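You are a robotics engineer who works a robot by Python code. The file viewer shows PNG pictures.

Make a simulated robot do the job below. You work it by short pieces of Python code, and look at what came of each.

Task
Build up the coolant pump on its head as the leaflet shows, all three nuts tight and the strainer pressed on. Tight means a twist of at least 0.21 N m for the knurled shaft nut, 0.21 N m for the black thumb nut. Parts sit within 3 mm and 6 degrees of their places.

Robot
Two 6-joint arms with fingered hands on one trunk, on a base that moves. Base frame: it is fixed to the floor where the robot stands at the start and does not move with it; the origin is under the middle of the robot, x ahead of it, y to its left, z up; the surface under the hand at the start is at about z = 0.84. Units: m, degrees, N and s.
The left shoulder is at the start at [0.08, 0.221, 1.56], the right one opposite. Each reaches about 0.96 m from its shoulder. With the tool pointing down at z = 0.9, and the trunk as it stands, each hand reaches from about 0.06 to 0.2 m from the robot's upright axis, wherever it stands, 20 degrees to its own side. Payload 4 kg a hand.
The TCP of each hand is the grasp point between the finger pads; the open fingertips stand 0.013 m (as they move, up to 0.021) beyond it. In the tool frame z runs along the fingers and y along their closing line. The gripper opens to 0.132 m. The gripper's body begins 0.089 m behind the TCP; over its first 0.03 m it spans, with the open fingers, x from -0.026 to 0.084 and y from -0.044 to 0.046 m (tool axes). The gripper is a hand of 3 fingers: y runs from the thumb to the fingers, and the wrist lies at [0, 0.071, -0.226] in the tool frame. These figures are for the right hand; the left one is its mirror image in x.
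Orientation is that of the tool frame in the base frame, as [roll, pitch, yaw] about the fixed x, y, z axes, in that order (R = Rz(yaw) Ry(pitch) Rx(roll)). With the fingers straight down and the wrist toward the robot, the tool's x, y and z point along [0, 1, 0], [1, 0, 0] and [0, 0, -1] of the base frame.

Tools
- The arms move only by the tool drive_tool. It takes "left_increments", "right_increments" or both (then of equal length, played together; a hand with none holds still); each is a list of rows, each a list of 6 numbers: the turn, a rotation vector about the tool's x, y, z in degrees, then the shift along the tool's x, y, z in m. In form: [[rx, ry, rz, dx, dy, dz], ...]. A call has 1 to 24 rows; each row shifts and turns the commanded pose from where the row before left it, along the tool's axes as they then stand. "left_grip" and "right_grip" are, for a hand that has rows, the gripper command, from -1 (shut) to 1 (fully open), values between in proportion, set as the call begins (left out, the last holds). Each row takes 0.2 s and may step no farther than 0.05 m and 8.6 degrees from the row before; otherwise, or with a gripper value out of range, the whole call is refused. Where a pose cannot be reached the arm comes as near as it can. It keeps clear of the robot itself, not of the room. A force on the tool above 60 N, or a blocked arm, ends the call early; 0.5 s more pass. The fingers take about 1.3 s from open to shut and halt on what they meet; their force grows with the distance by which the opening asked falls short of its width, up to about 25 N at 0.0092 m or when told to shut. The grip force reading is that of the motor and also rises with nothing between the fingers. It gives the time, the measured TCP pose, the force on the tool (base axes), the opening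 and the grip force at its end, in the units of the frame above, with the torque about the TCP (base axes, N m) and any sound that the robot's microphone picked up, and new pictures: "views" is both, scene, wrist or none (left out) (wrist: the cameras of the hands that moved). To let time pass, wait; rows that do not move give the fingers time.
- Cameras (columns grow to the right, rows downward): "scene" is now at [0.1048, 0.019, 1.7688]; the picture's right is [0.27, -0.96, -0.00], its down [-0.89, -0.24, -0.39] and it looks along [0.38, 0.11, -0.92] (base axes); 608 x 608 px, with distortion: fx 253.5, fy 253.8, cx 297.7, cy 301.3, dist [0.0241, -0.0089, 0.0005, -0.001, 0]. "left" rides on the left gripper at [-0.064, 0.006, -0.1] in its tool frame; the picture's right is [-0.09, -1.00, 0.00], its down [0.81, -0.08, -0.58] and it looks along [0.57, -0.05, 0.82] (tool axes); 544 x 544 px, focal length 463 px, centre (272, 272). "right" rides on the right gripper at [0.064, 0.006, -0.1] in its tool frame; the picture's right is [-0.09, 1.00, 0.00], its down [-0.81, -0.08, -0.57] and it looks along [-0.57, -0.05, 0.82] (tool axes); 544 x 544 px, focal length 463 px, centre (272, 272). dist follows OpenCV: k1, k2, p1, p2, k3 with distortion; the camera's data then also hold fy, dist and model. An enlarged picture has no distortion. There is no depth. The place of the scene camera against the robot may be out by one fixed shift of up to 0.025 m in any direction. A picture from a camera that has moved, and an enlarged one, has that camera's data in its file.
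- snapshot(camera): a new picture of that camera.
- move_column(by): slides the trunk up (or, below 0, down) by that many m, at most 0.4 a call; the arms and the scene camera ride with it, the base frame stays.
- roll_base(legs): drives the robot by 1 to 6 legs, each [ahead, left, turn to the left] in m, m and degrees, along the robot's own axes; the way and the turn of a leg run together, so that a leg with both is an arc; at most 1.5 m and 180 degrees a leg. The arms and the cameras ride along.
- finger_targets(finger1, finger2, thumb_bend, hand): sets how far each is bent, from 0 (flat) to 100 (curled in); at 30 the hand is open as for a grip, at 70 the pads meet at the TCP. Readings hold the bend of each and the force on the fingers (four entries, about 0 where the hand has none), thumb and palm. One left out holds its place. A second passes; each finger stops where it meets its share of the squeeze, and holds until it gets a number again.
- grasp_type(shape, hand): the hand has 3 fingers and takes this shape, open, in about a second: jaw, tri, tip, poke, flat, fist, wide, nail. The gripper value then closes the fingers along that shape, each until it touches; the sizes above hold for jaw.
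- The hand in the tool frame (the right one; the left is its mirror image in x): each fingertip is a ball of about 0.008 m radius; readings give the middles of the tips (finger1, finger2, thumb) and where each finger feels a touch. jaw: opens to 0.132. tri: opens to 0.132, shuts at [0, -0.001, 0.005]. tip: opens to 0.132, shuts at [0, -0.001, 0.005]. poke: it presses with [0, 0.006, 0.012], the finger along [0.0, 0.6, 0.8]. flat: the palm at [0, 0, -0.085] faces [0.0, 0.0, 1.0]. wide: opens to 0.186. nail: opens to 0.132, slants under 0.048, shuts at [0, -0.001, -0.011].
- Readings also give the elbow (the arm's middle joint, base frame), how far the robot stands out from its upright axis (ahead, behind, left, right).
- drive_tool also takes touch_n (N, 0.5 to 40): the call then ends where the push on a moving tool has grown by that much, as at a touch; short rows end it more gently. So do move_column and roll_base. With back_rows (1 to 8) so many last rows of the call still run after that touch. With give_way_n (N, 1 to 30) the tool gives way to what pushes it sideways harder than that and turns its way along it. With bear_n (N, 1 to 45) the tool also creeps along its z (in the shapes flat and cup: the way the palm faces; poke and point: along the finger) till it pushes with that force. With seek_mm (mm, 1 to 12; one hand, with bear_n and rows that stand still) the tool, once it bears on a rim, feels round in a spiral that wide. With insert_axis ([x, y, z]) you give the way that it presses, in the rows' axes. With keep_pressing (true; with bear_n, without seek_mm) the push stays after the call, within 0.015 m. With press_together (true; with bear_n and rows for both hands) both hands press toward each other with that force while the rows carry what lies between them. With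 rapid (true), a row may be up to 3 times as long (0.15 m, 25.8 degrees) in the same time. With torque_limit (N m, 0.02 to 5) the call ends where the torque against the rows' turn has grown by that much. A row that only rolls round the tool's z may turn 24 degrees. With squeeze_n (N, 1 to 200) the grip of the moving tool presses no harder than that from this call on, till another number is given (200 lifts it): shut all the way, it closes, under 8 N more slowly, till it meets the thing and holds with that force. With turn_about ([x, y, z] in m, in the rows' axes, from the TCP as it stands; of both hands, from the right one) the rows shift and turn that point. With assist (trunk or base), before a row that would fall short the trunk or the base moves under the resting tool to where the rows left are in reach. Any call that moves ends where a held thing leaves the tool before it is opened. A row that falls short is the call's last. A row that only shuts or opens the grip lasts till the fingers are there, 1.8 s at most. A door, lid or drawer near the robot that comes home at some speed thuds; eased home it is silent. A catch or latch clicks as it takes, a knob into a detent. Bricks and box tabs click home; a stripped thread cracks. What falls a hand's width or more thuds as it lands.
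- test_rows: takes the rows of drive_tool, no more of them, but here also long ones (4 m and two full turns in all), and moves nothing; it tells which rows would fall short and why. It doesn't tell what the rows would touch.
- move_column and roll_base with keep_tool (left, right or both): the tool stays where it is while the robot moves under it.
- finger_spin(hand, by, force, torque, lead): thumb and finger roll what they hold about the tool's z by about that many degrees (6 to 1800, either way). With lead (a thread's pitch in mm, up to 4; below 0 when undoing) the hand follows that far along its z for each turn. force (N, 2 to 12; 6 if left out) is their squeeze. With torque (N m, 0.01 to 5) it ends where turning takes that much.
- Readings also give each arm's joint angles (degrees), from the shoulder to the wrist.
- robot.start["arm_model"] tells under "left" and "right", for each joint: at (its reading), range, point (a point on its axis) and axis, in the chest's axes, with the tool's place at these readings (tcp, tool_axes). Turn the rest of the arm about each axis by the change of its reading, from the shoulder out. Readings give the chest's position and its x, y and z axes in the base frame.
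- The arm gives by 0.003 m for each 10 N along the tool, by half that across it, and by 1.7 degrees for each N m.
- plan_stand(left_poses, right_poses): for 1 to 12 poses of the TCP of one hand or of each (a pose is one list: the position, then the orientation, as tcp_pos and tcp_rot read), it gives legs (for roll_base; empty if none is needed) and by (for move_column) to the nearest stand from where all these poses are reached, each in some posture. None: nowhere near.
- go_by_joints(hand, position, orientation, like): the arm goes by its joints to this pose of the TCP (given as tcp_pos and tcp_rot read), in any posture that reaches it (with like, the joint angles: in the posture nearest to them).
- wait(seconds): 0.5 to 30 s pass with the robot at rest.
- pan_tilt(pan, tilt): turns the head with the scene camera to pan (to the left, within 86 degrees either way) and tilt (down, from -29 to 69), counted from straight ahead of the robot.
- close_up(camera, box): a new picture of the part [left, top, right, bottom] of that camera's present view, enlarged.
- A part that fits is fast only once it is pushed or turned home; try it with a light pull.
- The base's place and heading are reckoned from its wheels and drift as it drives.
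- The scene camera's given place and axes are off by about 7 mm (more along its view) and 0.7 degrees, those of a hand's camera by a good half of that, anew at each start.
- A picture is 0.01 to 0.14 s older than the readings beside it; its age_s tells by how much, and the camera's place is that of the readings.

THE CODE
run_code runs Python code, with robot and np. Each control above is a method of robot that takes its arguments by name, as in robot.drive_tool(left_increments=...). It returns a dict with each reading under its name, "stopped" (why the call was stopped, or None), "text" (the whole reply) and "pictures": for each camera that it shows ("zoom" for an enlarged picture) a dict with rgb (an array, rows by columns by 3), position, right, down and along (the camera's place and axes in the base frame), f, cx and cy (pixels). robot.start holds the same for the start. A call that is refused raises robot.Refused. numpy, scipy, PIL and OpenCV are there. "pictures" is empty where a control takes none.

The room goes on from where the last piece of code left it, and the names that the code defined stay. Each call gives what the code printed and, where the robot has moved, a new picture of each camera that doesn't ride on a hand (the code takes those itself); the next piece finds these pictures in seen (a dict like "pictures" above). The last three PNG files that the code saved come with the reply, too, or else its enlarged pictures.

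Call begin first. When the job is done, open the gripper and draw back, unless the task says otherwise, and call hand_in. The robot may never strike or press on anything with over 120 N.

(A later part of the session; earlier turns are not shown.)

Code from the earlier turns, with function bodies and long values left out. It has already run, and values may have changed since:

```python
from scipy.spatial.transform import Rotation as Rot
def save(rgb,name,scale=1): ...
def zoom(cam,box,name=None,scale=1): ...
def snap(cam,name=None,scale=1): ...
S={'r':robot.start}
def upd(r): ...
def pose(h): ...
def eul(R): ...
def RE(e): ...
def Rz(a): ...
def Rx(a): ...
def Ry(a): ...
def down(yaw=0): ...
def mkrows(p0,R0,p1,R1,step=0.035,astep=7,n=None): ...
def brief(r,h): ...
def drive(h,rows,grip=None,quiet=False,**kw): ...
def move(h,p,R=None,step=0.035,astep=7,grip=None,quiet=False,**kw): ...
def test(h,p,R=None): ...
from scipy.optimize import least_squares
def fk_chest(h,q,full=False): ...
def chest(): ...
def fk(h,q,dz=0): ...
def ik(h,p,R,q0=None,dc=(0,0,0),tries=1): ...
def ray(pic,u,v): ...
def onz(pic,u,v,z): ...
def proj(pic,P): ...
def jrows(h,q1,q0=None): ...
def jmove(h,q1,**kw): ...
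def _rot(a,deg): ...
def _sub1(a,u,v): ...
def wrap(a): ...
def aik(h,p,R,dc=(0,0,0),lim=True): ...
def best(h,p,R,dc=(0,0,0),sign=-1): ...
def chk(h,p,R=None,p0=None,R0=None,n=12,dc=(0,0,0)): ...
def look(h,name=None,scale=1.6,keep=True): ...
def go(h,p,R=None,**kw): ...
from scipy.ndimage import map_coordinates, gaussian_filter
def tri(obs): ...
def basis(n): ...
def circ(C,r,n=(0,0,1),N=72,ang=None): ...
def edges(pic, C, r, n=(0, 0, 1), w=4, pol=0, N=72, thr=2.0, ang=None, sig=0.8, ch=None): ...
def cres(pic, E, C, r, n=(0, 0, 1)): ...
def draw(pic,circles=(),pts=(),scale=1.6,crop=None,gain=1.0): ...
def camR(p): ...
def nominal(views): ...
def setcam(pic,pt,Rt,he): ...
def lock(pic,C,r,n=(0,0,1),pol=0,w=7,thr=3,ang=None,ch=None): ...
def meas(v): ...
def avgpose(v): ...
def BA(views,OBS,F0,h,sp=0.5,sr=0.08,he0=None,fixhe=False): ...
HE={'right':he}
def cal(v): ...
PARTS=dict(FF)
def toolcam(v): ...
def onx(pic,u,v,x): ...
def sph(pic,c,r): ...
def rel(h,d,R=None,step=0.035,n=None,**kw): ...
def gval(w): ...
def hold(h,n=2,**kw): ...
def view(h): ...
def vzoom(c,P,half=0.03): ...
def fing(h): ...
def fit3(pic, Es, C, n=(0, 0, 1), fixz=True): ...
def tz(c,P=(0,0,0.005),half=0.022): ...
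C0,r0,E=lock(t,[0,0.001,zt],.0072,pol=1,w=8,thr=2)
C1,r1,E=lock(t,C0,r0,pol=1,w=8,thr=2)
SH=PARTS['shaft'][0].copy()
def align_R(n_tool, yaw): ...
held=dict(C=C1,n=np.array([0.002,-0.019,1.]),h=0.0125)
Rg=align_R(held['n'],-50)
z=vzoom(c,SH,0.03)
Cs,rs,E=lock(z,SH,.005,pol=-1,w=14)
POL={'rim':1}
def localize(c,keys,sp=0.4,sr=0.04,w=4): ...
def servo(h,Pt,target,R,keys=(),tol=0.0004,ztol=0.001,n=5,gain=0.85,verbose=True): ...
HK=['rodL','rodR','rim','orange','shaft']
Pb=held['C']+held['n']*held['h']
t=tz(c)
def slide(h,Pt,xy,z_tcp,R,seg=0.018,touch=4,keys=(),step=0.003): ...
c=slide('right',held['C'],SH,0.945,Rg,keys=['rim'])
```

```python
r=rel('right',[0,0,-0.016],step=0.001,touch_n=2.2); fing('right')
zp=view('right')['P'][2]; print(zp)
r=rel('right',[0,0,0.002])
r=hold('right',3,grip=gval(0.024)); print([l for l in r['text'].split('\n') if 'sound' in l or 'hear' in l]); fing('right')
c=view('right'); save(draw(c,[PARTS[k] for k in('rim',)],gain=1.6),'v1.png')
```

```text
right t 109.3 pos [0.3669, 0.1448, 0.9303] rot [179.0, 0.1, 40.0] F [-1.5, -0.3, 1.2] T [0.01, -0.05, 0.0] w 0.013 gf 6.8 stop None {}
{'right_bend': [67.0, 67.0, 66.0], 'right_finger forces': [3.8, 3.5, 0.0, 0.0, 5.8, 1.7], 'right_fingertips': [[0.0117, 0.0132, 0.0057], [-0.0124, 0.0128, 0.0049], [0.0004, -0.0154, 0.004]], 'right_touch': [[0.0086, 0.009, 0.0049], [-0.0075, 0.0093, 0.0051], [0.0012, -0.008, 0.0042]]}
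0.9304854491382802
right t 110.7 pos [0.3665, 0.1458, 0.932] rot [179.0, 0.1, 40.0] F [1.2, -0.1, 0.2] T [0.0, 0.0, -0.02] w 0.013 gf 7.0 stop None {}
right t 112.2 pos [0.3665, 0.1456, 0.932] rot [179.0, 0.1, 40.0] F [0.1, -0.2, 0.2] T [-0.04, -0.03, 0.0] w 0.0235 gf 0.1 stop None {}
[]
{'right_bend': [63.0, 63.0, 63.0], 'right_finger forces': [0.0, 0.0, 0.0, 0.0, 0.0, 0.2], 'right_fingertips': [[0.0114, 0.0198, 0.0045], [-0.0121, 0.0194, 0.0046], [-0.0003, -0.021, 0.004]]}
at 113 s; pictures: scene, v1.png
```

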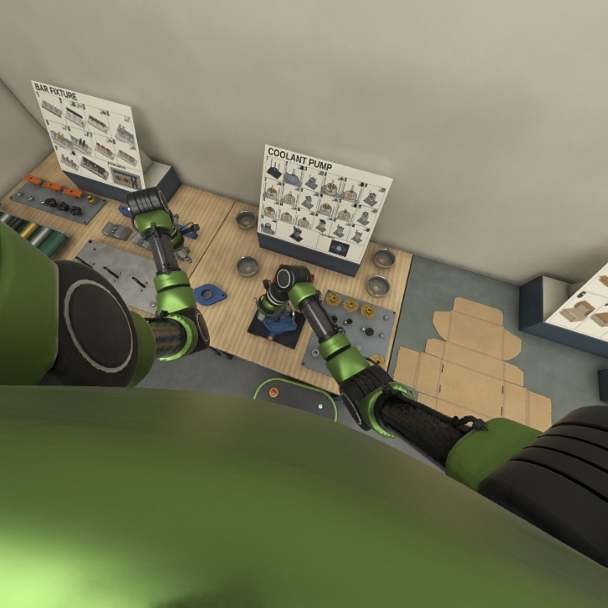

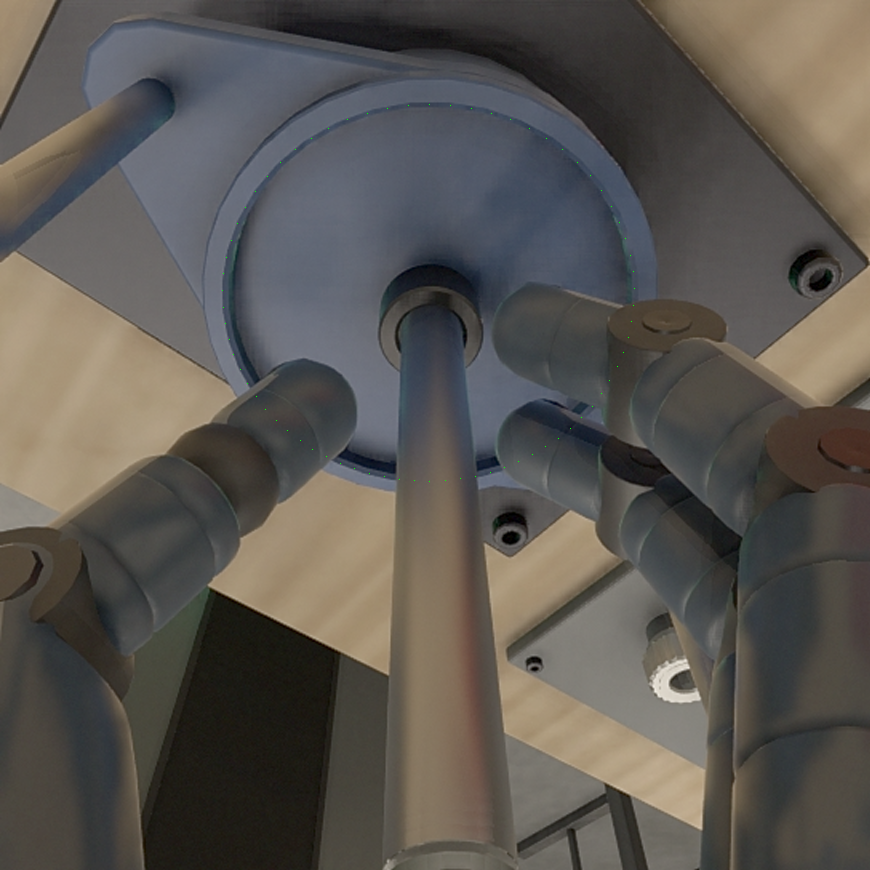

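```python
def height_on_axis(c,z0,r,xy=None,pol=0,w=5,ang=None):
    xy=SH[:2] if xy is None else xy
    C,rr,E=lock(c,np.r_[xy,z0],r,pol=pol,w=w,thr=2,ang=ang)
    if C is None: return None
    o=c['position']; d=C-o; k=((np.array(xy)-o[:2])@d[:2])/(d[:2]@d[:2]); X=o+k*d
    return X.round(4),round(rr*k*1e3,2),len(E)
c=localize(c,['rim']); z=vzoom(c,np.r_[SH[:2],0.904],0.02)
print(height_on_axis(z,0.904,.0097,pol=-1,w=12))
rel('right',[0,0,0.145],step=0.015,touch_n=5)
go('right',[0.50,-0.12,1.06],down(-105),quiet=True)
go('right',[0.63,-0.20,0.97],down(-120),grip=0.7)
c=view('right'); A1=c; save(draw(c,gain=1.3),'v1.png')
go('right',[0.66,-0.21,0.95],down(-135))
c=view('right'); A2=c; save(draw(c,gain=1.3),'v2.png')
```

```text
(array([0.3674, 0.144 , 0.9027]), np.float64(9.9), 46)
right t 119.4 pos [0.3674, 0.1463, 1.0757] rot [179.0, 0.1, 40.0] F [-0.5, 0.2, -0.1] T [0.02, 0.0, 0.02] w 0.0235 gf 0.0 stop None {}
right t 123.7 pos [0.6284, -0.2007, 0.969] rot [179.6, -0.1, -29.9] F [-0.2, 0.0, -0.2] T [0.0, 0.0, -0.02] w 0.1128 gf 0.1 stop None {}
right t 125.3 pos [0.6605, -0.2083, 0.951] rot [-179.8, 0.2, -45.1] F [0.0, -0.5, -0.6] T [0.01, 0.01, 0.01] w 0.1128 gf 0.0 stop None {}
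at 126 s; pictures: scene, v1.png, v2.png
```

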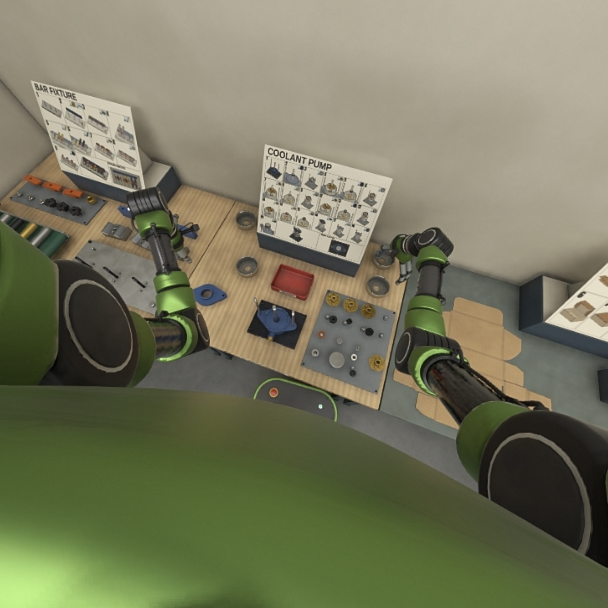

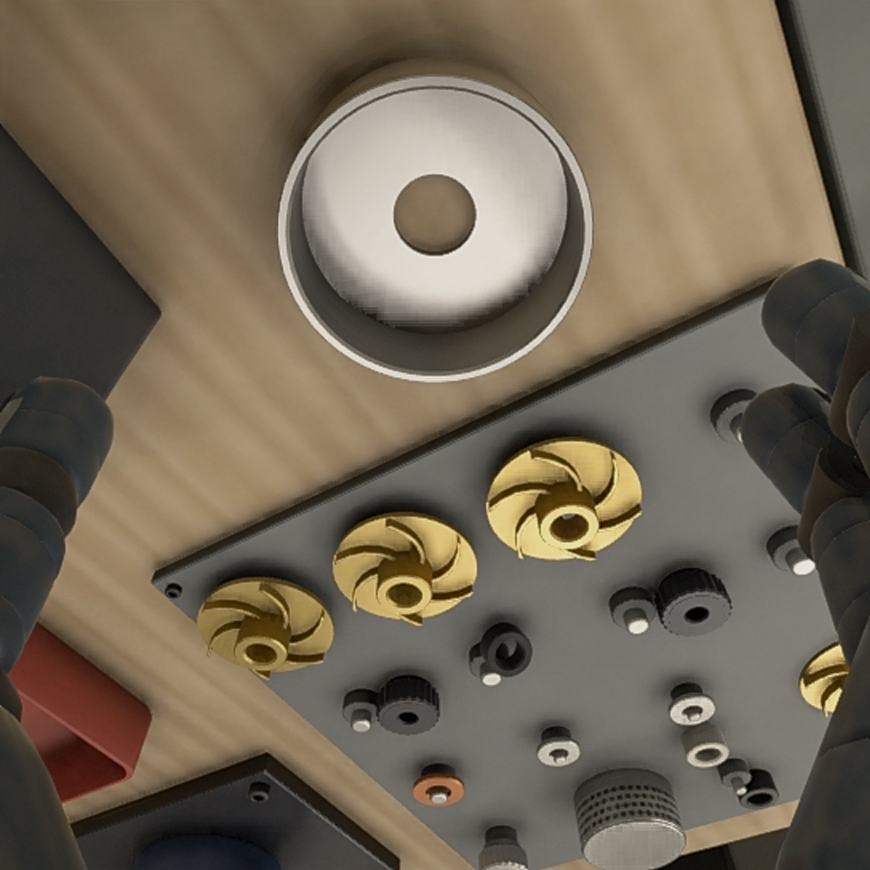

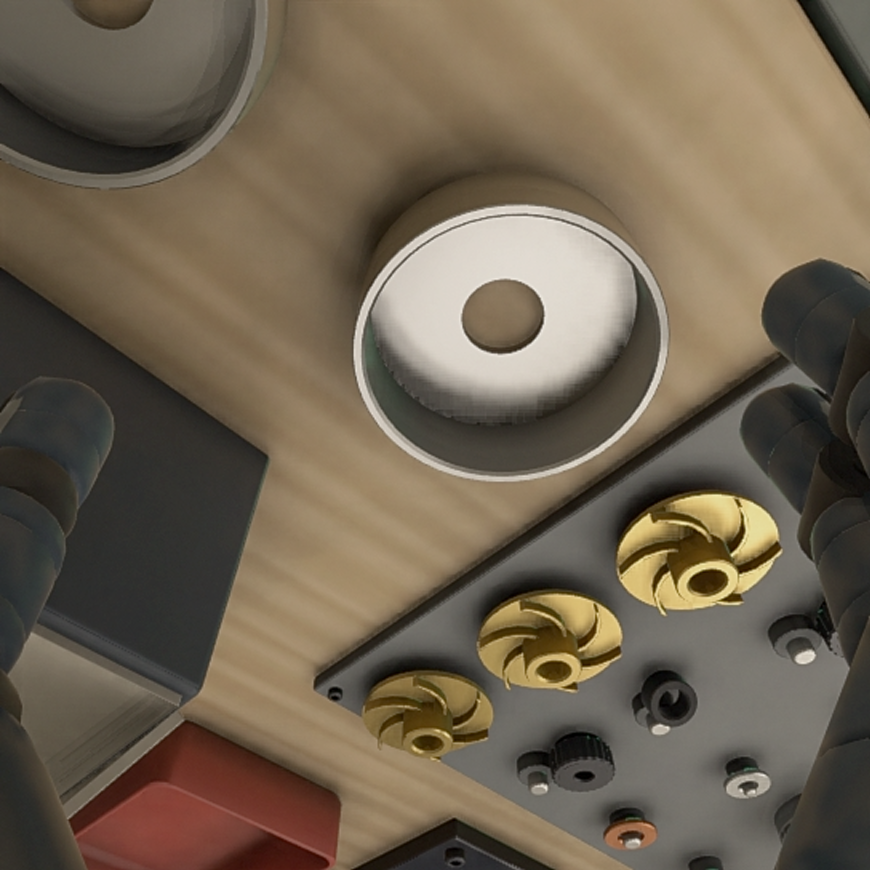

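```python
A1=localize(A1,['D1','D2','D3','wA','wB']); A2=localize(A2,['D1','D2','D3','wA']); print(A1['used'],A2['used'])
def mfit(views,C,r,pol,w=6,thr=2,ang=None):
    Es=[]
    for v in views:
        c,rr,E=lock(v,C,r,pol=pol,w=w,thr=thr,ang=ang); Es.append(E)
    s=least_squares(lambda x:np.concatenate([cres(v,E,np.array(C)+x[:3]*1e-3,r+x[3]*1e-3) for v,E in zip(views,Es) if E is not None]),np.zeros(4),loss='cauchy',f_scale=.5)
    return np.array(C)+s.x[:3]*1e-3,r+s.x[3]*1e-3,Es
Pr,e=tri([(A1,436/1.6,226/1.6),(A2,511/1.6,340/1.6)]); Ph,e2=tri([(A1,435/1.6,214/1.6),(A2,503/1.6,316/1.6)]); print(Pr,e,Ph,e2)
Ch,rh,Eh=mfit([A1,A2],Ph,.0125,1); print(Ch,rh)
Cr,rr,Er=mfit([A1,A2],np.r_[Ch[:2],0.869],.0415,-1,w=8); print(Cr,rr)
save(np.hstack([draw(A1,[(Cr,rr),(Ch,rh)],Er[0]),draw(A2,[(Cr,rr),(Ch,rh)],Er[1])]),'v1.png')
z=vzoom(A2,Cr,0.055); save(draw(z,gain=1.5),'v2.png')
```

```text
['D1', 'D2', 'D3', 'wA', 'wB'] ['D1', 'D2', 'D3', 'wA']
[ 0.6244 -0.2027  0.8694] [1.5, 1.5] [ 0.6211 -0.1995  0.8453] [0.0, 0.0]
[ 0.6204 -0.1989  0.8445] 0.012814403355002951
[ 0.6203 -0.1987  0.8708] 0.043920562470105194
at 126 s; pictures: v1.png, v2.png
```

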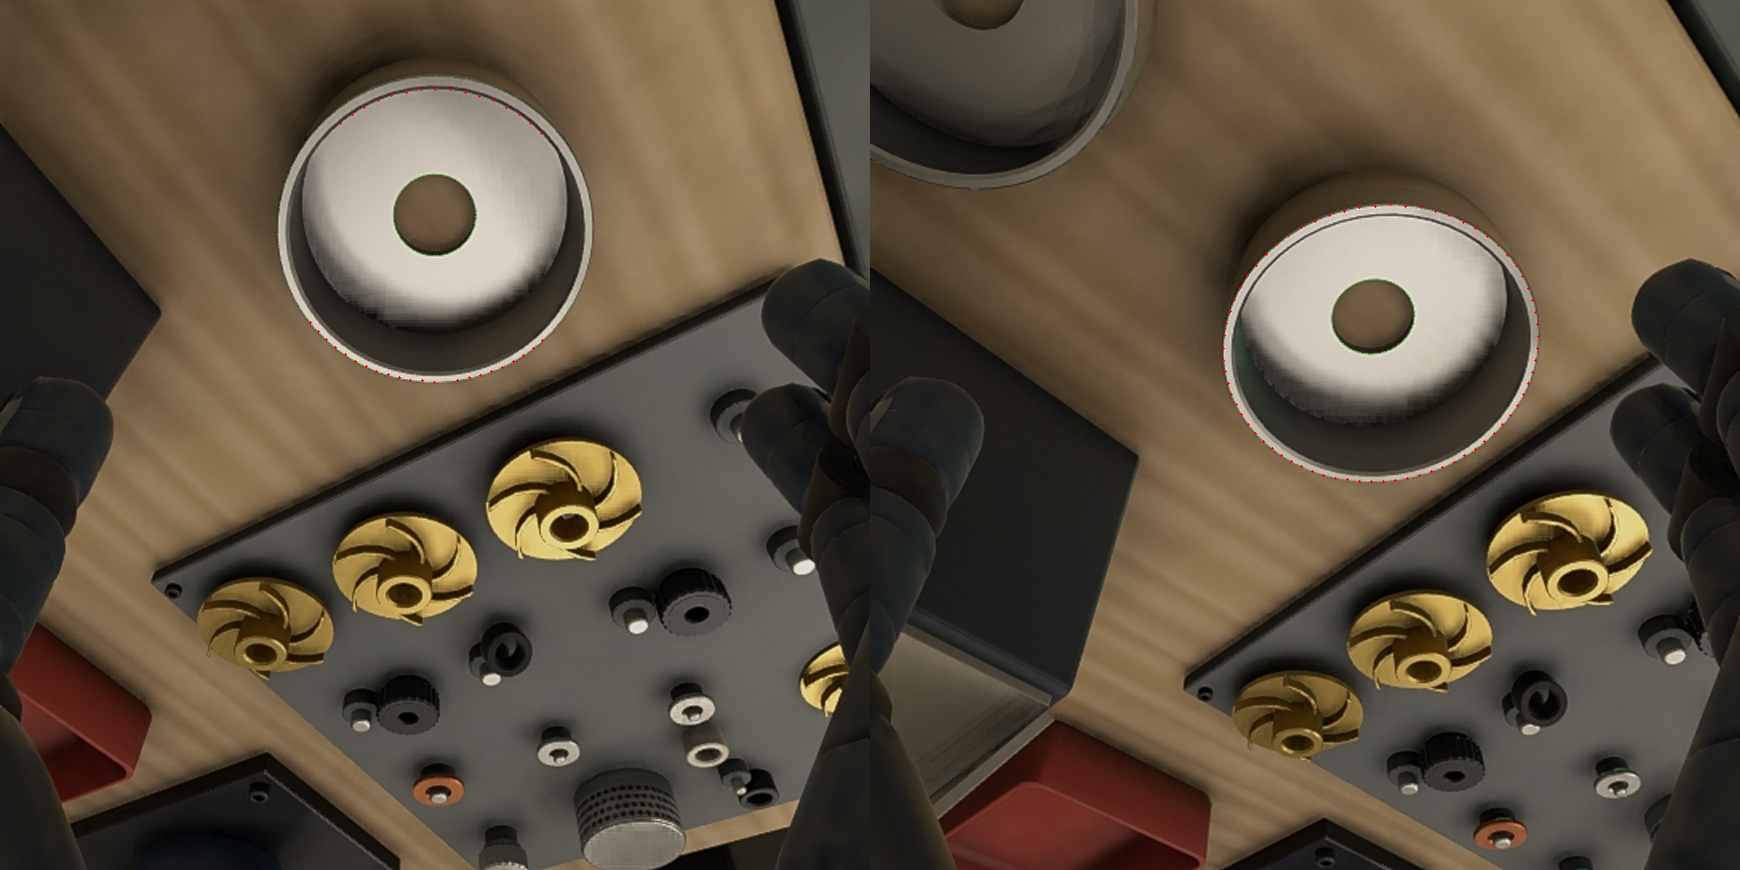

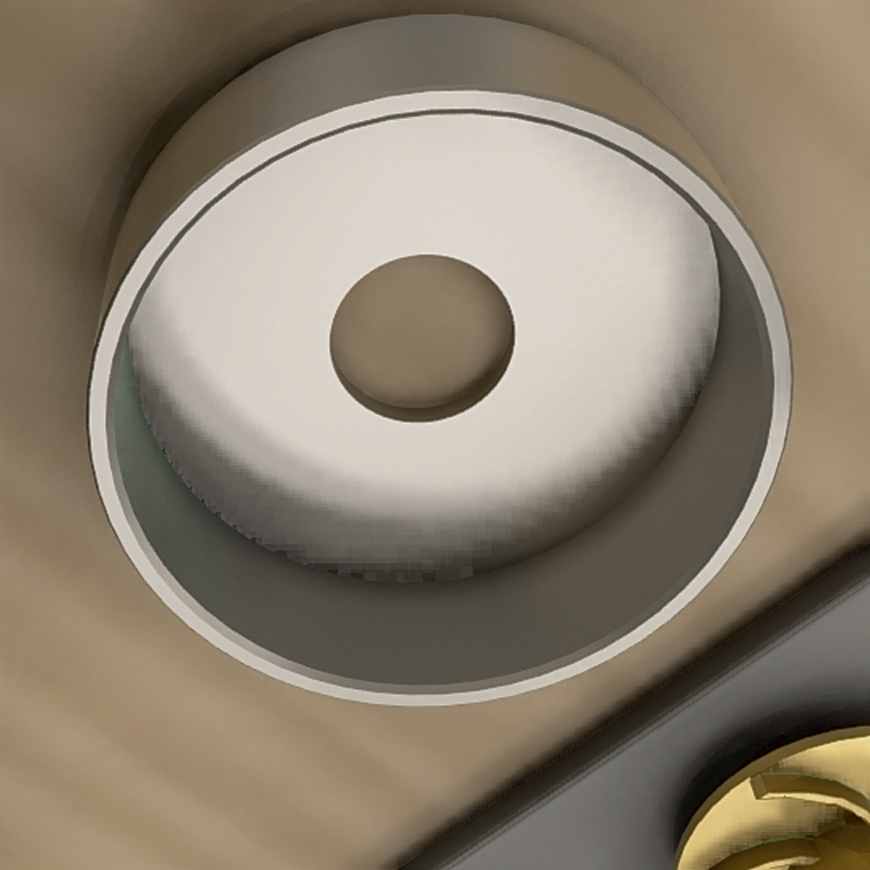

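```python
Rp=down(-130); tgt=np.r_[Cr[:2],0.869]
print(chk('right',tgt,Rp))
go('right',np.r_[Cr[:2],0.905],Rp,grip=gval(0.112))
c=servo('right',[0,0.0005,0],np.r_[Cr[:2],0.897],Rp,['D2','D3'],tol=0.0007,n=2)
Cr2,r2,E=lock(c,Cr,rr,pol=-1,w=4); Ch2,rh2,E=lock(c,Ch,rh,pol=1,w=4); print(Cr2,r2,Ch2,rh2)
r=rel('right',[0,0,0.869-c['P'][2]],step=0.004,touch_n=4)
r=hold('right',2,grip=-1,squeeze_n=16); r=hold('right',2); fing('right')
c=view('right'); t=toolcam(c)
Ct=c['R'].T@(Cr-c['P']); Ht=c['R'].T@(Ch-c['P']); print(Ct,Ht)
Ht2,rh2,E=lock(t,Ht,rh,pol=0,w=5); print(Ht2,rh2)
save(draw(t,[(Ct,rr),(Ht,rh)],E,gain=1.3),'v1.png')
```

```text
(np.float64(48.6), np.float64(1.3), array([  4.,  23.,   0.,  51.,  40., -54., 108.]))
right t 126.9 pos [0.6204, -0.2005, 0.9053] rot [179.7, -0.3, -39.9] F [0.2, 0.1, 0.3] T [0.04, -0.07, 0.01] w 0.1128 gf 0.1 stop None {}
 err mm [ 1.23  2.19 -8.14] ang 0.45 ['D2', 'D3'] [-0.33 -0.2   0.12]
 err mm [-0.63 -0.27  0.19] ang 0.28 ['D2', 'D3'] [-0.12 -0.24 -0.11]
[ 0.6202 -0.1989  0.8708] 0.04384962509182982 [ 0.6203 -0.199   0.8445] 0.01283926322146431
right t 130.7 pos [0.622, -0.1982, 0.8681] rot [179.9, 0.2, -39.8] F [0.4, 0.1, -0.1] T [-0.02, 0.0, 0.03] w 0.1128 gf 0.1 stop None {}
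right t 132.8 pos [0.6217, -0.1981, 0.8677] rot [179.9, 0.2, -39.8] F [0.3, -0.3, 1.1] T [-0.03, 0.03, 0.0] w 0.081 gf 15.6 stop None {}
right t 133.3 pos [0.6217, -0.1981, 0.8677] rot [179.9, 0.2, -39.8] F [-0.5, -0.6, 0.3] T [-0.06, 0.03, -0.01] w 0.081 gf 15.9 stop None {}
{'right_bend': [46.0, 46.0, 45.0], 'right_finger forces': [8.0, 8.3, 0.1, 0.0, 15.3, 0.0], 'right_fingertips': [[0.0119, 0.0474, 0.0048], [-0.0118, 0.0482, 0.0067], [-0.0009, -0.0499, 0.004]], 'right_touch': [[0.0101, 0.0422, 0.0053], [-0.0112, 0.0434, 0.0045], [-0.0014, -0.044, 0.0033]]}
[-0.0011  0.0014 -0.0029] [-0.0009  0.0015  0.0234]
[-0.0002  0.001   0.0234] 0.012815821839964138
at 134 s; pictures: scene, v1.png
```

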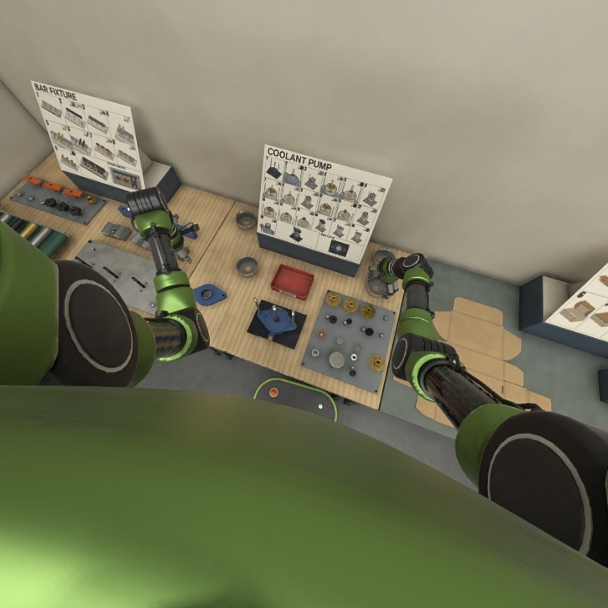

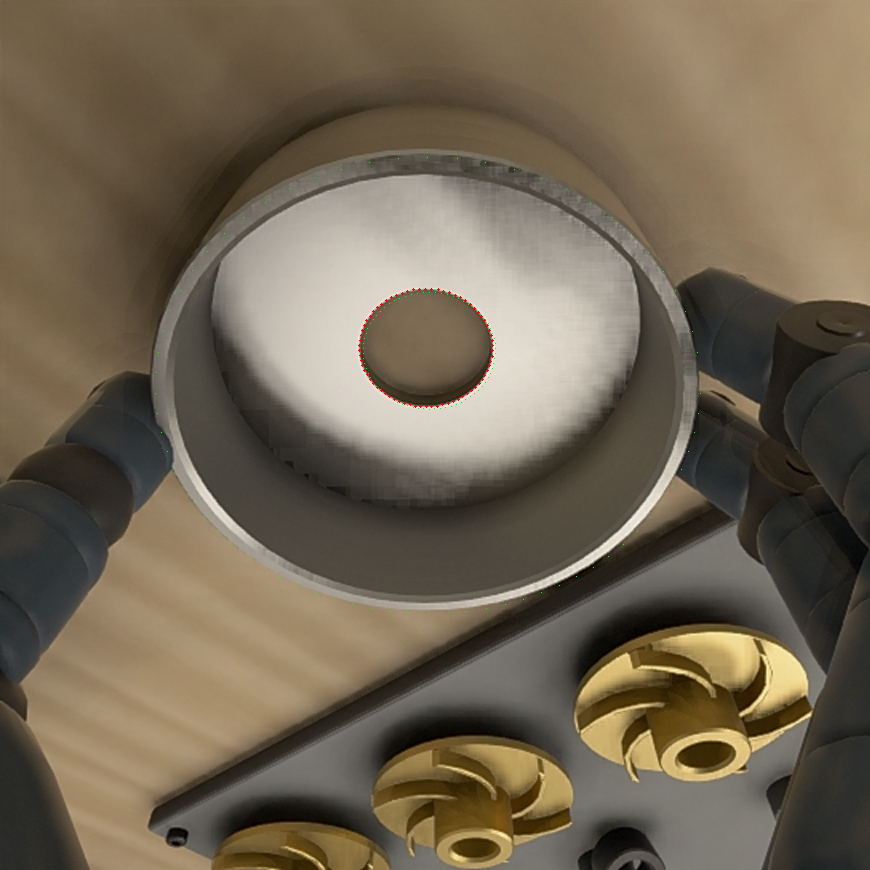

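```python
def chamber_pose(t,H0,n=(0,0,1)):
    # t: tool-frame camera; H0 hole centre guess; returns hole centre, axis (pointing down)
    n=np.array(n,float)
    H,r,Eh=lock(t,H0,.01282,n,pol=0,w=6)
    for w in(5,2.5):
        Er=edges(t,H-0.0263*n,.0439,n,w=w,pol=-1,thr=4,N=120)
        H,n,res=fit3(t,[(Eh,.01282,0),(Er,.0439,-0.0263)],H,n,fixz=False)
    return H,n,res,np.vstack([Eh,Er])
H,n,res,E=chamber_pose(t,Ht2); print(H,n,res)
r=rel('right',[0,0,0.012],step=0.003); r=rel('right',[0,0,0.06],step=0.012); fing('right')
c=view('right'); t=toolcam(c); print(S['r']['right_contact_force']); H,n,res,E=chamber_pose(t,H); print(H,n,res)
go('right',[0.56,-0.17,1.09],down(-105),step=0.025,astep=5,quiet=True)
Rg=align_R(n,-45)
go('right',np.r_[(SH-Rg@H)[:2],1.09],Rg,step=0.025,astep=5)
c=view('right'); t=toolcam(c); H,n,res,E=chamber_pose(t,H); print(H,n,res)
save(draw(c,[PARTS[k] for k in('rim','shaft','rodL','rodR')],E,gain=1.3),'v1.png')
```

```text
[-0.0004  0.001   0.0238] [-0.0091  0.0036  1.    ] 0.18820296455786076
right t 135.6 pos [0.6205, -0.1986, 0.882] rot [179.9, 0.2, -39.8] F [-0.5, -0.2, -3.5] T [-0.01, 0.01, -0.02] w 0.081 gf 15.8 stop None {}
right t 137.2 pos [0.6209, -0.1988, 0.9406] rot [180.0, 0.1, -40.2] F [-0.2, 0.1, -2.9] T [0.02, -0.01, 0.02] w 0.081 gf 15.7 stop None {}
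{'right_bend': [46.0, 46.0, 45.0], 'right_finger forces': [7.6, 8.1, 0.0, 0.0, 15.5, 0.0], 'right_fingertips': [[0.0119, 0.0474, 0.0048], [-0.0118, 0.0482, 0.0067], [-0.0009, -0.0499, 0.004]], 'right_touch': [[0.0101, 0.0425, 0.0041], [-0.011, 0.0426, 0.0054], [-0.0012, -0.0451, 0.0038]]}
[-0.1, 0.1, -4.4]
[-0.0004  0.0009  0.0238] [ 0.0057 -0.0029  1.    ] 0.23614230313719953
right t 143.4 pos [0.3676, 0.1448, 1.0886] rot [179.9, 0.3, 44.8] F [0.2, -1.2, -4.3] T [0.02, -0.03, 0.0] w 0.0808 gf 15.4 stop None {}
[-0.0004  0.0007  0.024 ] [ 0.0013 -0.0185  0.9998] 0.2239834426518094
at 144 s; pictures: scene, v1.png
```

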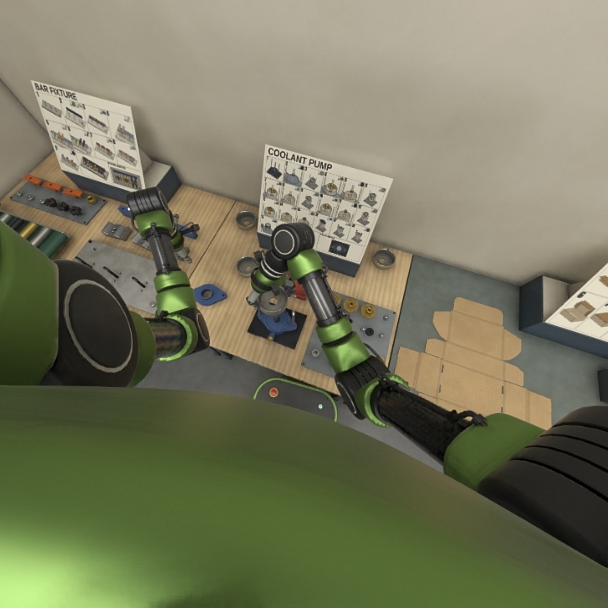

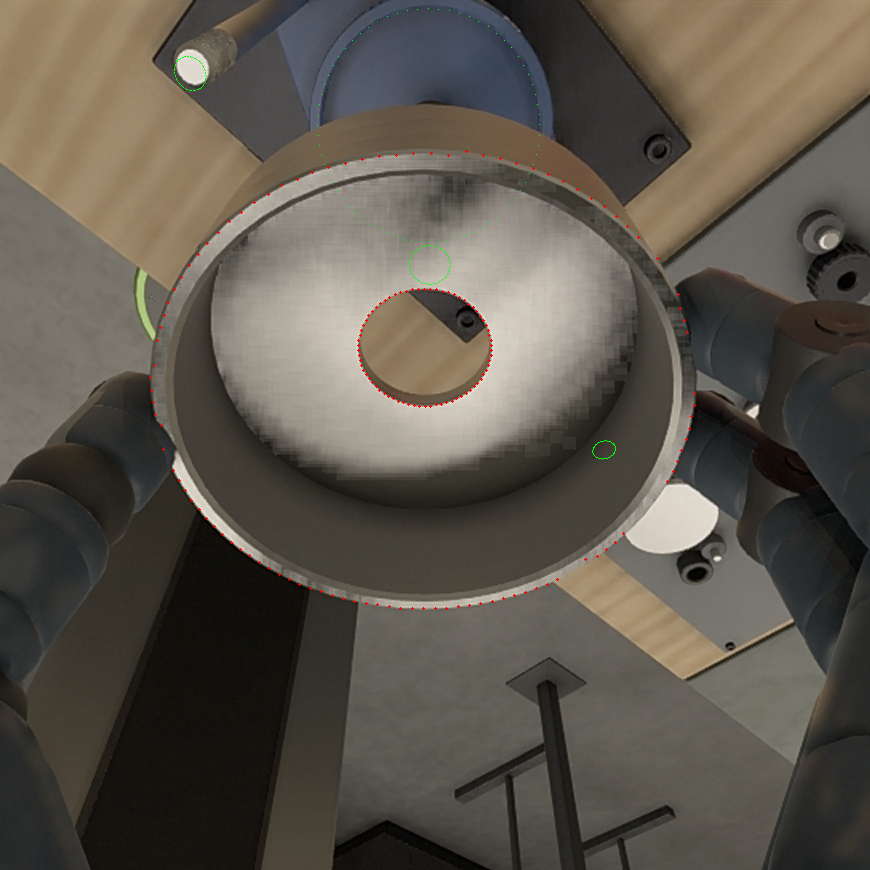

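```python
Hc=np.array([-0.0003,0.0008,0.0236]); Rg=down(-45)
c=servo('right',Hc,SH+[0,0,0.012],Rg,HK,tol=0.0008,n=2)
c=slide('right',Hc,SH,0.95,Rg,seg=0.028,touch=4,step=0.004)
c=view('right'); t=toolcam(c); print(lock(t,Hc,.01282,pol=0,w=4)[:2])
save(draw(c,[PARTS['rim'],(np.r_[SH[:2],0.9027],.0103),(np.r_[SH[:2],c['P'][2]-Hc[2]],.006)],gain=1.3),'v1.png'); zoom('scene',[235,265,315,345],'z1.png',1.3)
```

```text
err mm [ -0.07  -0.39 -33.41] ang 0.55 ['rodL'] [ 0.39 -0.22 -0.21]
 err mm [ 0.64 -0.39  0.86] ang 0.47 ['rodL', 'rodR', 'shaft'] [-0.45  0.24 -0.29]
  z 1.0557 exy [ 0.19 -0.16] F [ 0.  -0.1 -4.7]
  z 1.0284 exy [0.27 0.33] F [-0.3  0.  -4.1]
  z 0.9997 exy [ 0.98 -0.13] F [-0.5 -0.4 -2.9]
  z 0.9706 exy [-1.22  0.67] F [ 0.2  0.8 -3.3]
(array([-0.0002,  0.0007,  0.0236]), np.float64(0.012793999052726558))
at 158 s; pictures: scene, v1.png, z1.png
```

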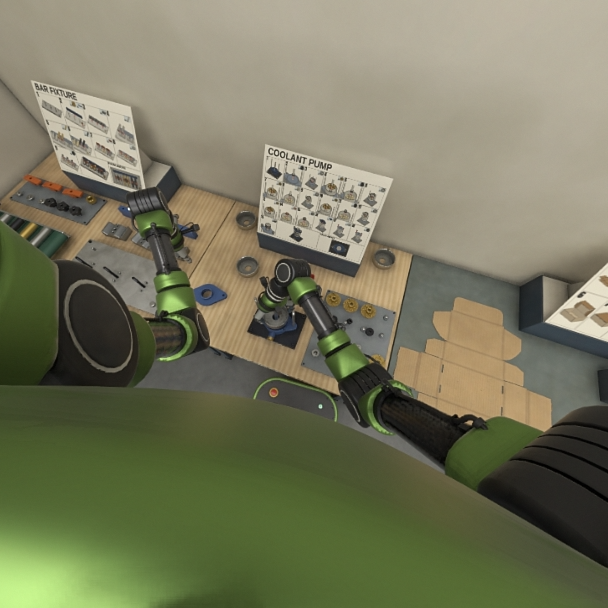

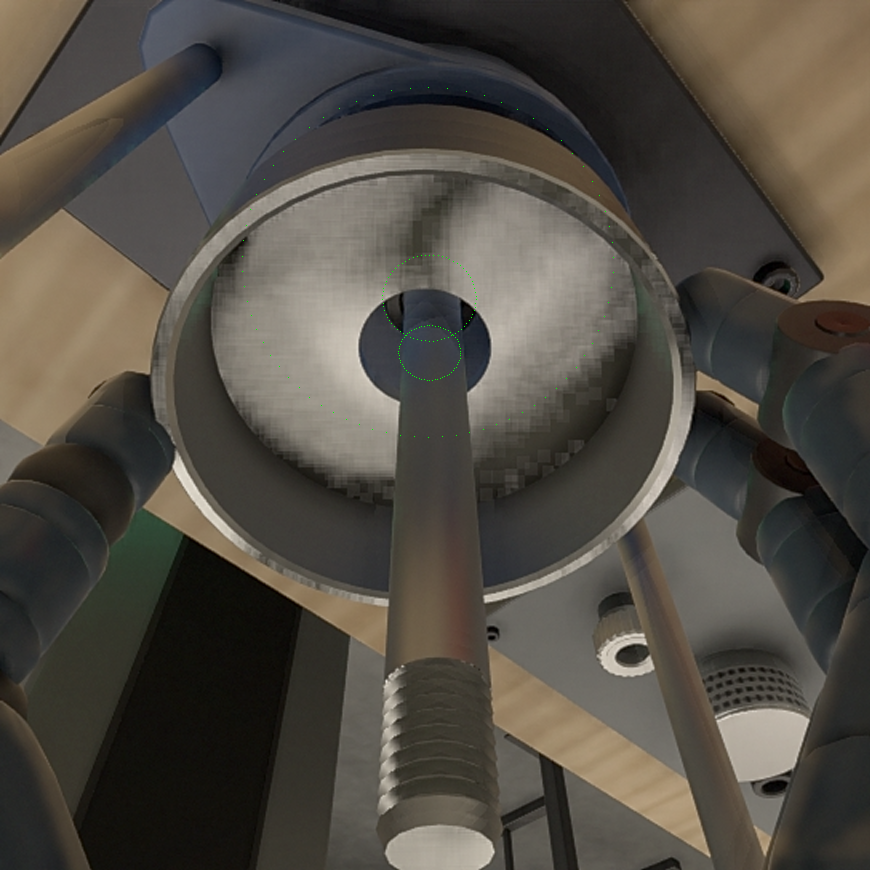

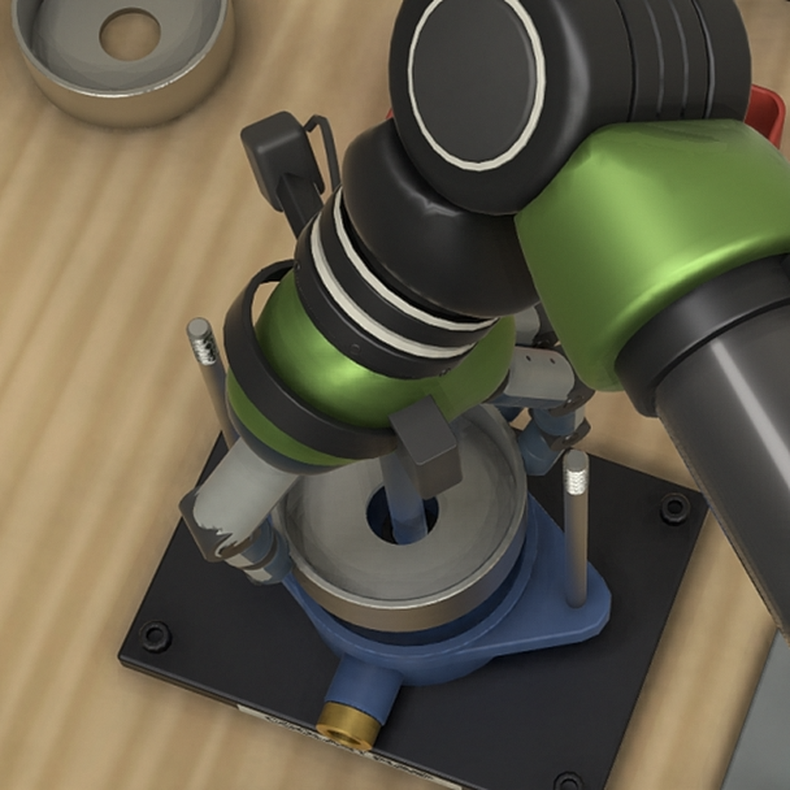

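```python
CYL={'shaft':(SH[:2],.006),'rodL':(PARTS['rodL'][0][:2],.004),'rodR':(PARTS['rodR'][0][:2],.004)}
def cyl_line(c,xy,r,sg,zs):
    d=np.array(xy)-c['position'][:2]; D=np.linalg.norm(d); d/=D; pr=np.array([-d[1],d[0]])
    p=np.array(xy)+r*(sg*np.sqrt(1-(r/D)**2)*pr-(r/D)*d)
    return proj(c,np.c_[np.tile(p,(len(zs),1)),zs])
def cyl_edges(c,xy,r,z1,z2,w=5,thr=2.5):
    if 'grgb' not in c: c['grgb']=gaussian_filter(c['rgb'].astype(float),(0.8,0.8,0))
    g=c['grgb']; zs=np.linspace(z1,z2,40); out=[]; s=np.arange(-w-1,w+1.01,0.25)
    for sg in(1,-1):
        U=cyl_line(c,xy,r,sg,zs); T=U[-1]-U[0]; T/=np.linalg.norm(T); nn=np.array([T[1],-T[0]]); E=[];off=[]
        for u in U:
            X=u+np.outer(s,nn)
            if X.min()<2 or X.max()>541: continue
            pr=np.stack([map_coordinates(g[...,k],[X[:,1]-.5,X[:,0]-.5],order=1) for k in range(3)],1)
            d=np.linalg.norm(pr[4:]-pr[:-4],axis=1)/1.73; ss=s[2:-2]; k=int(np.argmax(d))
            if d[k]<thr or k<2 or k>len(d)-3: continue
            ww=np.maximum(d[k-2:k+3]-0.6*d[k],0); o=ww@ss[k-2:k+3]/ww.sum(); E.append(u+nn*o); off.append(o)
        if len(E)>=8:
            off=np.array(off); sc=[(np.abs(off-o)<0.7).sum() for o in off]; o=off[int(np.argmax(sc))]; m=np.abs(off-o)<0.9
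            if m.sum()>=8: out.append((sg,np.array(E)[m]))
    return out
def cyl_res(c,xy,r,sg,E,z1,z2):
    U=cyl_line(c,xy,r,sg,np.array([z1,z2])); T=U[1]-U[0]; T/=np.linalg.norm(T); return (E-U[0])@np.array([T[1],-T[0]])
ZLO={'z':0.93}
def localize(c,keys,sp=0.4,sr=0.04,w=4):
    obs=[];used=[];cy=[]
    for k in keys:
        if k.startswith('|'):
            xy,r=CYL[k[1:]]; z1,z2=(ZLO['z'],1.003) if k=='|shaft' else (0.895,1.012)
            L=cyl_edges(c,xy,r,z1,z2)
            if len(L)==2:
                a,b=[np.median(cyl_res(c,xy,r,sg,E,z1,z2)) for sg,E in L]
                if abs(a-b)<2.2: cy+= [(xy,r,sg,E,z1,z2) for sg,E in L]; used.append(k)
            continue
        C,r=PARTS[k]; u=proj(c,C)
        if u.min()<6 or u.max()>538: continue
        C2,r2,E=lock(c,C,r,pol=POL.get(k,-1),w=w,thr=2)
        if C2 is not None and len(E)>36 and abs(r2-r)<max(0.00025,0.012*r) and np.linalg.norm(C2-C)<0.0025: obs.append((E,C,r)); used.append(k)
    def T(x): return c['P']+x[:3]*1e-3,Rot.from_rotvec(np.radians(x[3:])).as_matrix()@c['R']
    def res(x):
        q=setcam(c,*T(x),HE[c['hand']])
        return np.concatenate([cres(q,E[::3],C,r)*0.5 for E,C,r in obs]+[cyl_res(q,*o)*1.5/np.sqrt(len(o[3])) for o in cy]+[x[:3]/sp,x[3:]/sr])
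    s=least_squares(res,np.zeros(6)); q=setcam(c,*T(s.x),HE[c['hand']]); q['P'],q['R']=T(s.x); q['used']=used; q['corr']=s.x[:3].round(2); q['cy']=cy; return q
HK=['rodL','rodR','orange','shaft','|shaft','|rodL','|rodR']
q=localize(c,HK); print(q['used'],q['corr'],[np.median(cyl_res(q,*o)).round(2) for o in q['cy']], (SH-q['P']-q['R']@Hc))
c=servo('right',Hc,np.r_[SH[:2],0.9335-Hc[2]],Rg,HK,tol=0.0005,n=4)
save(draw(c,[PARTS['rim'],(np.r_[SH[:2],0.9027],.0103),(np.r_[SH[:2],c['P'][2]-Hc[2]],.006)],np.vstack([o[3] for o in c['cy']]),gain=1.3),'v1.png')
```

```text
Traceback (most recent call last):
  File "code35", line 46, in <module>
    q=localize(c,HK); print(q['used'],q['corr'],[np.median(cyl_res(q,*o)).round(2) for o in q['cy']], (SH-q['P']-q['R']@Hc))
                                                           ~~~~~~~^^^^^^
  File "code35", line 24, in cyl_res
    U=cyl_line(c,xy,r,sg,np.array([z1,z2])); T=U[1]-U[0]; T/=np.linalg.norm(T); return (E-U[0])@np.array([T[1],-T[0]])
  File "code35", line 6, in cyl_line
    return proj(c,np.c_[np.tile(p,(len(zs),1)),zs])
  File "code4", line 48, in proj
    return np.stack([pic['cx']+pic['f']*(d@pic['right'])/z, pic['cy']+pic.get('fy',pic['f'])*(d@pic['down'])/z],-1)
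                                                            ~~~~~~~~~^~~~~~~~~~~~~~~~~~~~~~~~~~~~~~~~~~~~~~~~~
ValueError: setting an array element with a sequence. The requested array has an inhomogeneous shape after 2 dimensions. The detected shape was (6, 6) + inhomogeneous part.
at 158 s; pictures: none, as the robot has not moved
```

```python
def localize(c,keys,sp=0.4,sr=0.04,w=4):
    obs=[];used=[];cy=[]
    for k in keys:
        if k.startswith('|'):
            xy,r=CYL[k[1:]]; z1,z2=(ZLO['z'],1.003) if k=='|shaft' else (0.895,1.012)
            L=cyl_edges(c,xy,r,z1,z2)
            if len(L)==2:
                a,b=[np.median(cyl_res(c,xy,r,sg,E,z1,z2)) for sg,E in L]
                if abs(a-b)<2.2: cy+= [(xy,r,sg,E,z1,z2) for sg,E in L]; used.append(k)
            continue
        C,r=PARTS[k]; u=proj(c,C)
        if u.min()<6 or u.max()>538: continue
        C2,r2,E=lock(c,C,r,pol=POL.get(k,-1),w=w,thr=2)
        if C2 is not None and len(E)>36 and abs(r2-r)<max(0.00025,0.012*r) and np.linalg.norm(C2-C)<0.0025: obs.append((E,C,r)); used.append(k)
    def T(x): return c['P']+x[:3]*1e-3,Rot.from_rotvec(np.radians(x[3:])).as_matrix()@c['R']
    def res(x):
        q=setcam(c,*T(x),HE[c['hand']])
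        return np.concatenate([cres(q,E[::3],C,r)*0.5 for E,C,r in obs]+[cyl_res(q,*o)*1.5/np.sqrt(len(o[3])) for o in cy]+[x[:3]/sp,x[3:]/sr])
    s=least_squares(res,np.zeros(6)); q=setcam(c,*T(s.x),HE[c['hand']]); q['P'],q['R']=T(s.x); q['used']=used; q['corr']=s.x[:3].round(2); q['cyl']=cy; return q
q=localize(c,HK); print(q['used'],q['corr'],[np.median(cyl_res(q,*o)).round(2) for o in q['cyl']], (SH-q['P']-q['R']@Hc))
c=servo('right',Hc,np.r_[SH[:2],0.9335-Hc[2]],Rg,HK,tol=0.0005,n=4)
def cylpts(c): return np.vstack([o[3] for o in c['cyl']]) if c.get('cyl') else ()
save(draw(c,[PARTS['rim'],(np.r_[SH[:2],0.9027],.0103),(np.r_[SH[:2],c['P'][2]-Hc[2]],.006)],cylpts(c),gain=1.3),'v1.png')
```

```text
['shaft', '|shaft', '|rodL', '|rodR'] [-0.2   0.52  0.28] [np.float64(0.12), np.float64(0.27), np.float64(-0.95), np.float64(0.94), np.float64(-1.05), np.float64(0.7)] [ 0.0003 -0.0015  0.0933]
 err mm [  0.32  -1.55 -17.48] ang 0.44 ['shaft', '|shaft', '|rodL', '|rodR'] [-0.19  0.54  0.28]
 err mm [-0.91 -0.55 -0.46] ang 0.29 ['|shaft', '|rodL', '|rodR'] [ 0.12  0.66 -0.  ]
 err mm [ 0.27 -0.33 -0.78] ang 0.27 ['|shaft', '|rodL', '|rodR'] [-0.06 -0.02 -0.  ]
at 161 s; pictures: scene, v1.png
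```

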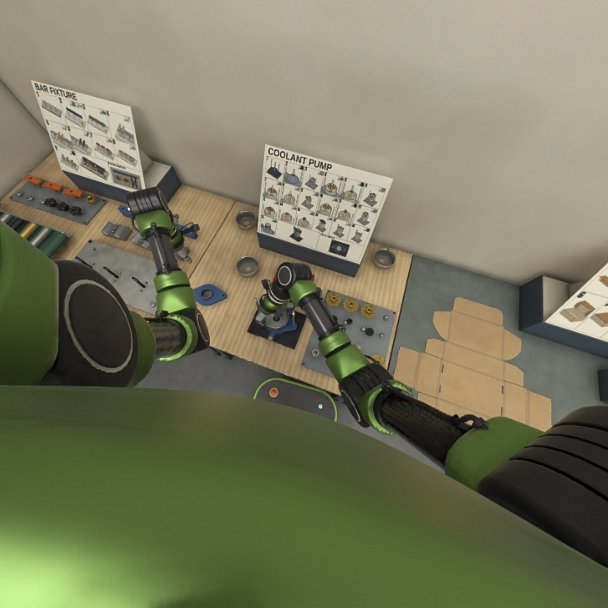

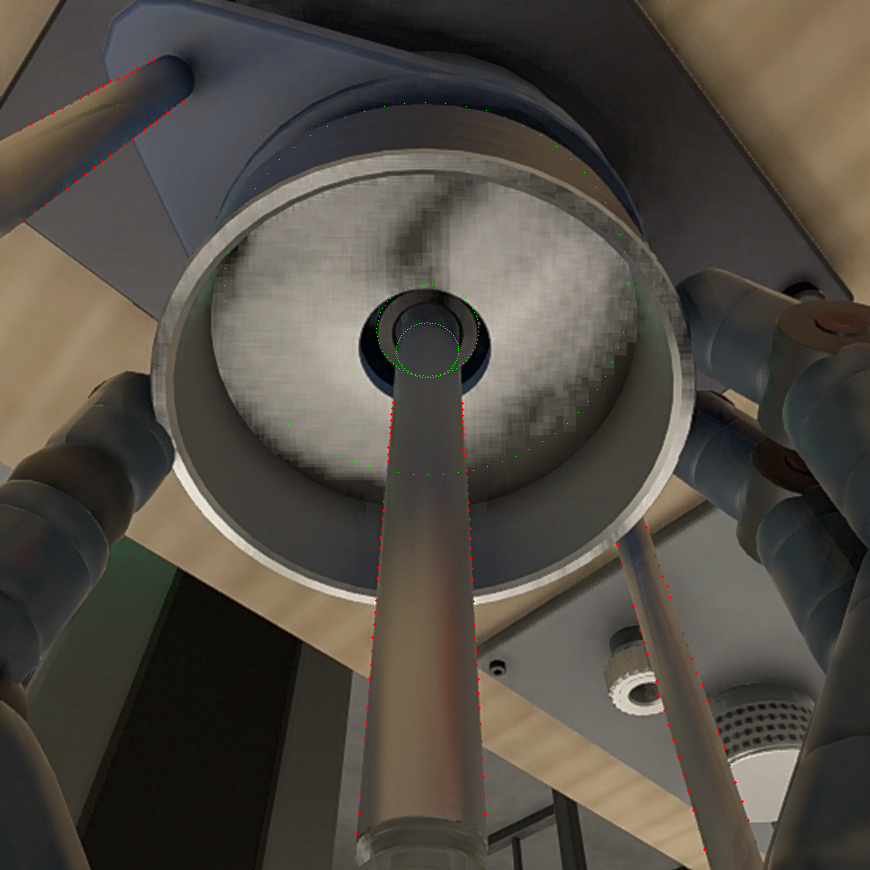

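```python
for rr_ in(.0037,.0043): print(rr_,[np.median(cyl_res(c,o[0],rr_,*o[2:])).round(2) for o in c['cyl'][2:]])
r=rel('right',[0,0,-0.0028],step=0.001,touch_n=3)
for sq in(6,3,1.5):
    r=hold('right',4,grip=-1,squeeze_n=sq); fing('right')
    print([l for l in r['text'].split('\n') if ':' not in l])
    if r['stopped'] or r['right_gripper_force']<0.7: break
r=hold('right',2,grip=gval(0.096))
c=localize(view('right'),HK); save(draw(c,[PARTS['rim'],(np.r_[SH[:2],0.9027],.0103),(np.r_[SH[:2],0.9237],.0439),(np.r_[SH[:2],0.8974],.01282)],gain=1.3),'v1.png')
```

```text
0.0037 [np.float64(0.42), np.float64(-0.71), np.float64(0.08), np.float64(-0.34)]
0.0043 [np.float64(-2.69), np.float64(2.43), np.float64(-2.03), np.float64(1.86)]
right t 162.5 pos [0.3684, 0.1445, 0.9312] rot [-180.0, -0.1, 44.8] F [0.4, -0.2, -2.2] T [0.0, -0.06, 0.0] w 0.0808 gf 16.0 stop None {}
right t 164.0 pos [0.3685, 0.1444, 0.931] rot [179.9, -0.1, 44.8] F [-0.6, 0.2, -2.0] T [0.0, -0.06, 0.02] w 0.0812 gf 6.6 stop None {}
{'right_bend': [46.0, 46.0, 45.0], 'right_finger forces': [3.7, 3.8, 0.0, 0.0, 7.2, 1.5], 'right_fingertips': [[0.0124, 0.0486, 0.0048], [-0.0118, 0.0482, 0.0067], [0.0006, -0.0511, 0.0036]], 'right_touch': [[0.0097, 0.043, 0.0053], [-0.01, 0.0432, 0.0051], [-0.0007, -0.0435, 0.0032]]}
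[]
right t 164.9 pos [0.3685, 0.1443, 0.931] rot [179.9, -0.1, 44.7] F [0.1, 1.1, -2.4] T [-0.01, -0.04, 0.0] w 0.0815 gf 3.4 stop None {}
{'right_bend': [46.0, 46.0, 45.0], 'right_finger forces': [2.1, 2.1, 0.0, 0.0, 4.0, 1.6], 'right_fingertips': [[0.0124, 0.0486, 0.0048], [-0.0118, 0.0482, 0.0067], [0.0001, -0.0522, 0.004]], 'right_touch': [[0.0105, 0.0414, 0.0055], [-0.0093, 0.0422, 0.0044], [-0.0004, -0.0447, 0.0047]]}
[]
right t 165.8 pos [0.3688, 0.1445, 0.9313] rot [179.9, -0.2, 44.7] F [0.4, 0.3, -2.2] T [0.05, -0.04, -0.02] w 0.0816 gf 1.7 stop None {}
{'right_bend': [46.0, 46.0, 45.0], 'right_finger forces': [1.4, 1.8, 0.1, 0.0, 2.9, 0.9], 'right_fingertips': [[0.0124, 0.0486, 0.0048], [-0.0118, 0.0482, 0.0067], [0.0001, -0.0522, 0.004]], 'right_touch': [[0.0108, 0.0428, 0.0052], [-0.011, 0.042, 0.0051], [-0.0012, -0.0443, 0.0047]]}
[]
right t 167.2 pos [0.3666, 0.1453, 0.9316] rot [-179.9, -0.1, 44.7] F [0.5, -0.5, 2.8] T [0.03, 0.07, 0.0] w 0.0943 gf 0.1 stop None {}
at 168 s; pictures: scene, v1.png
```

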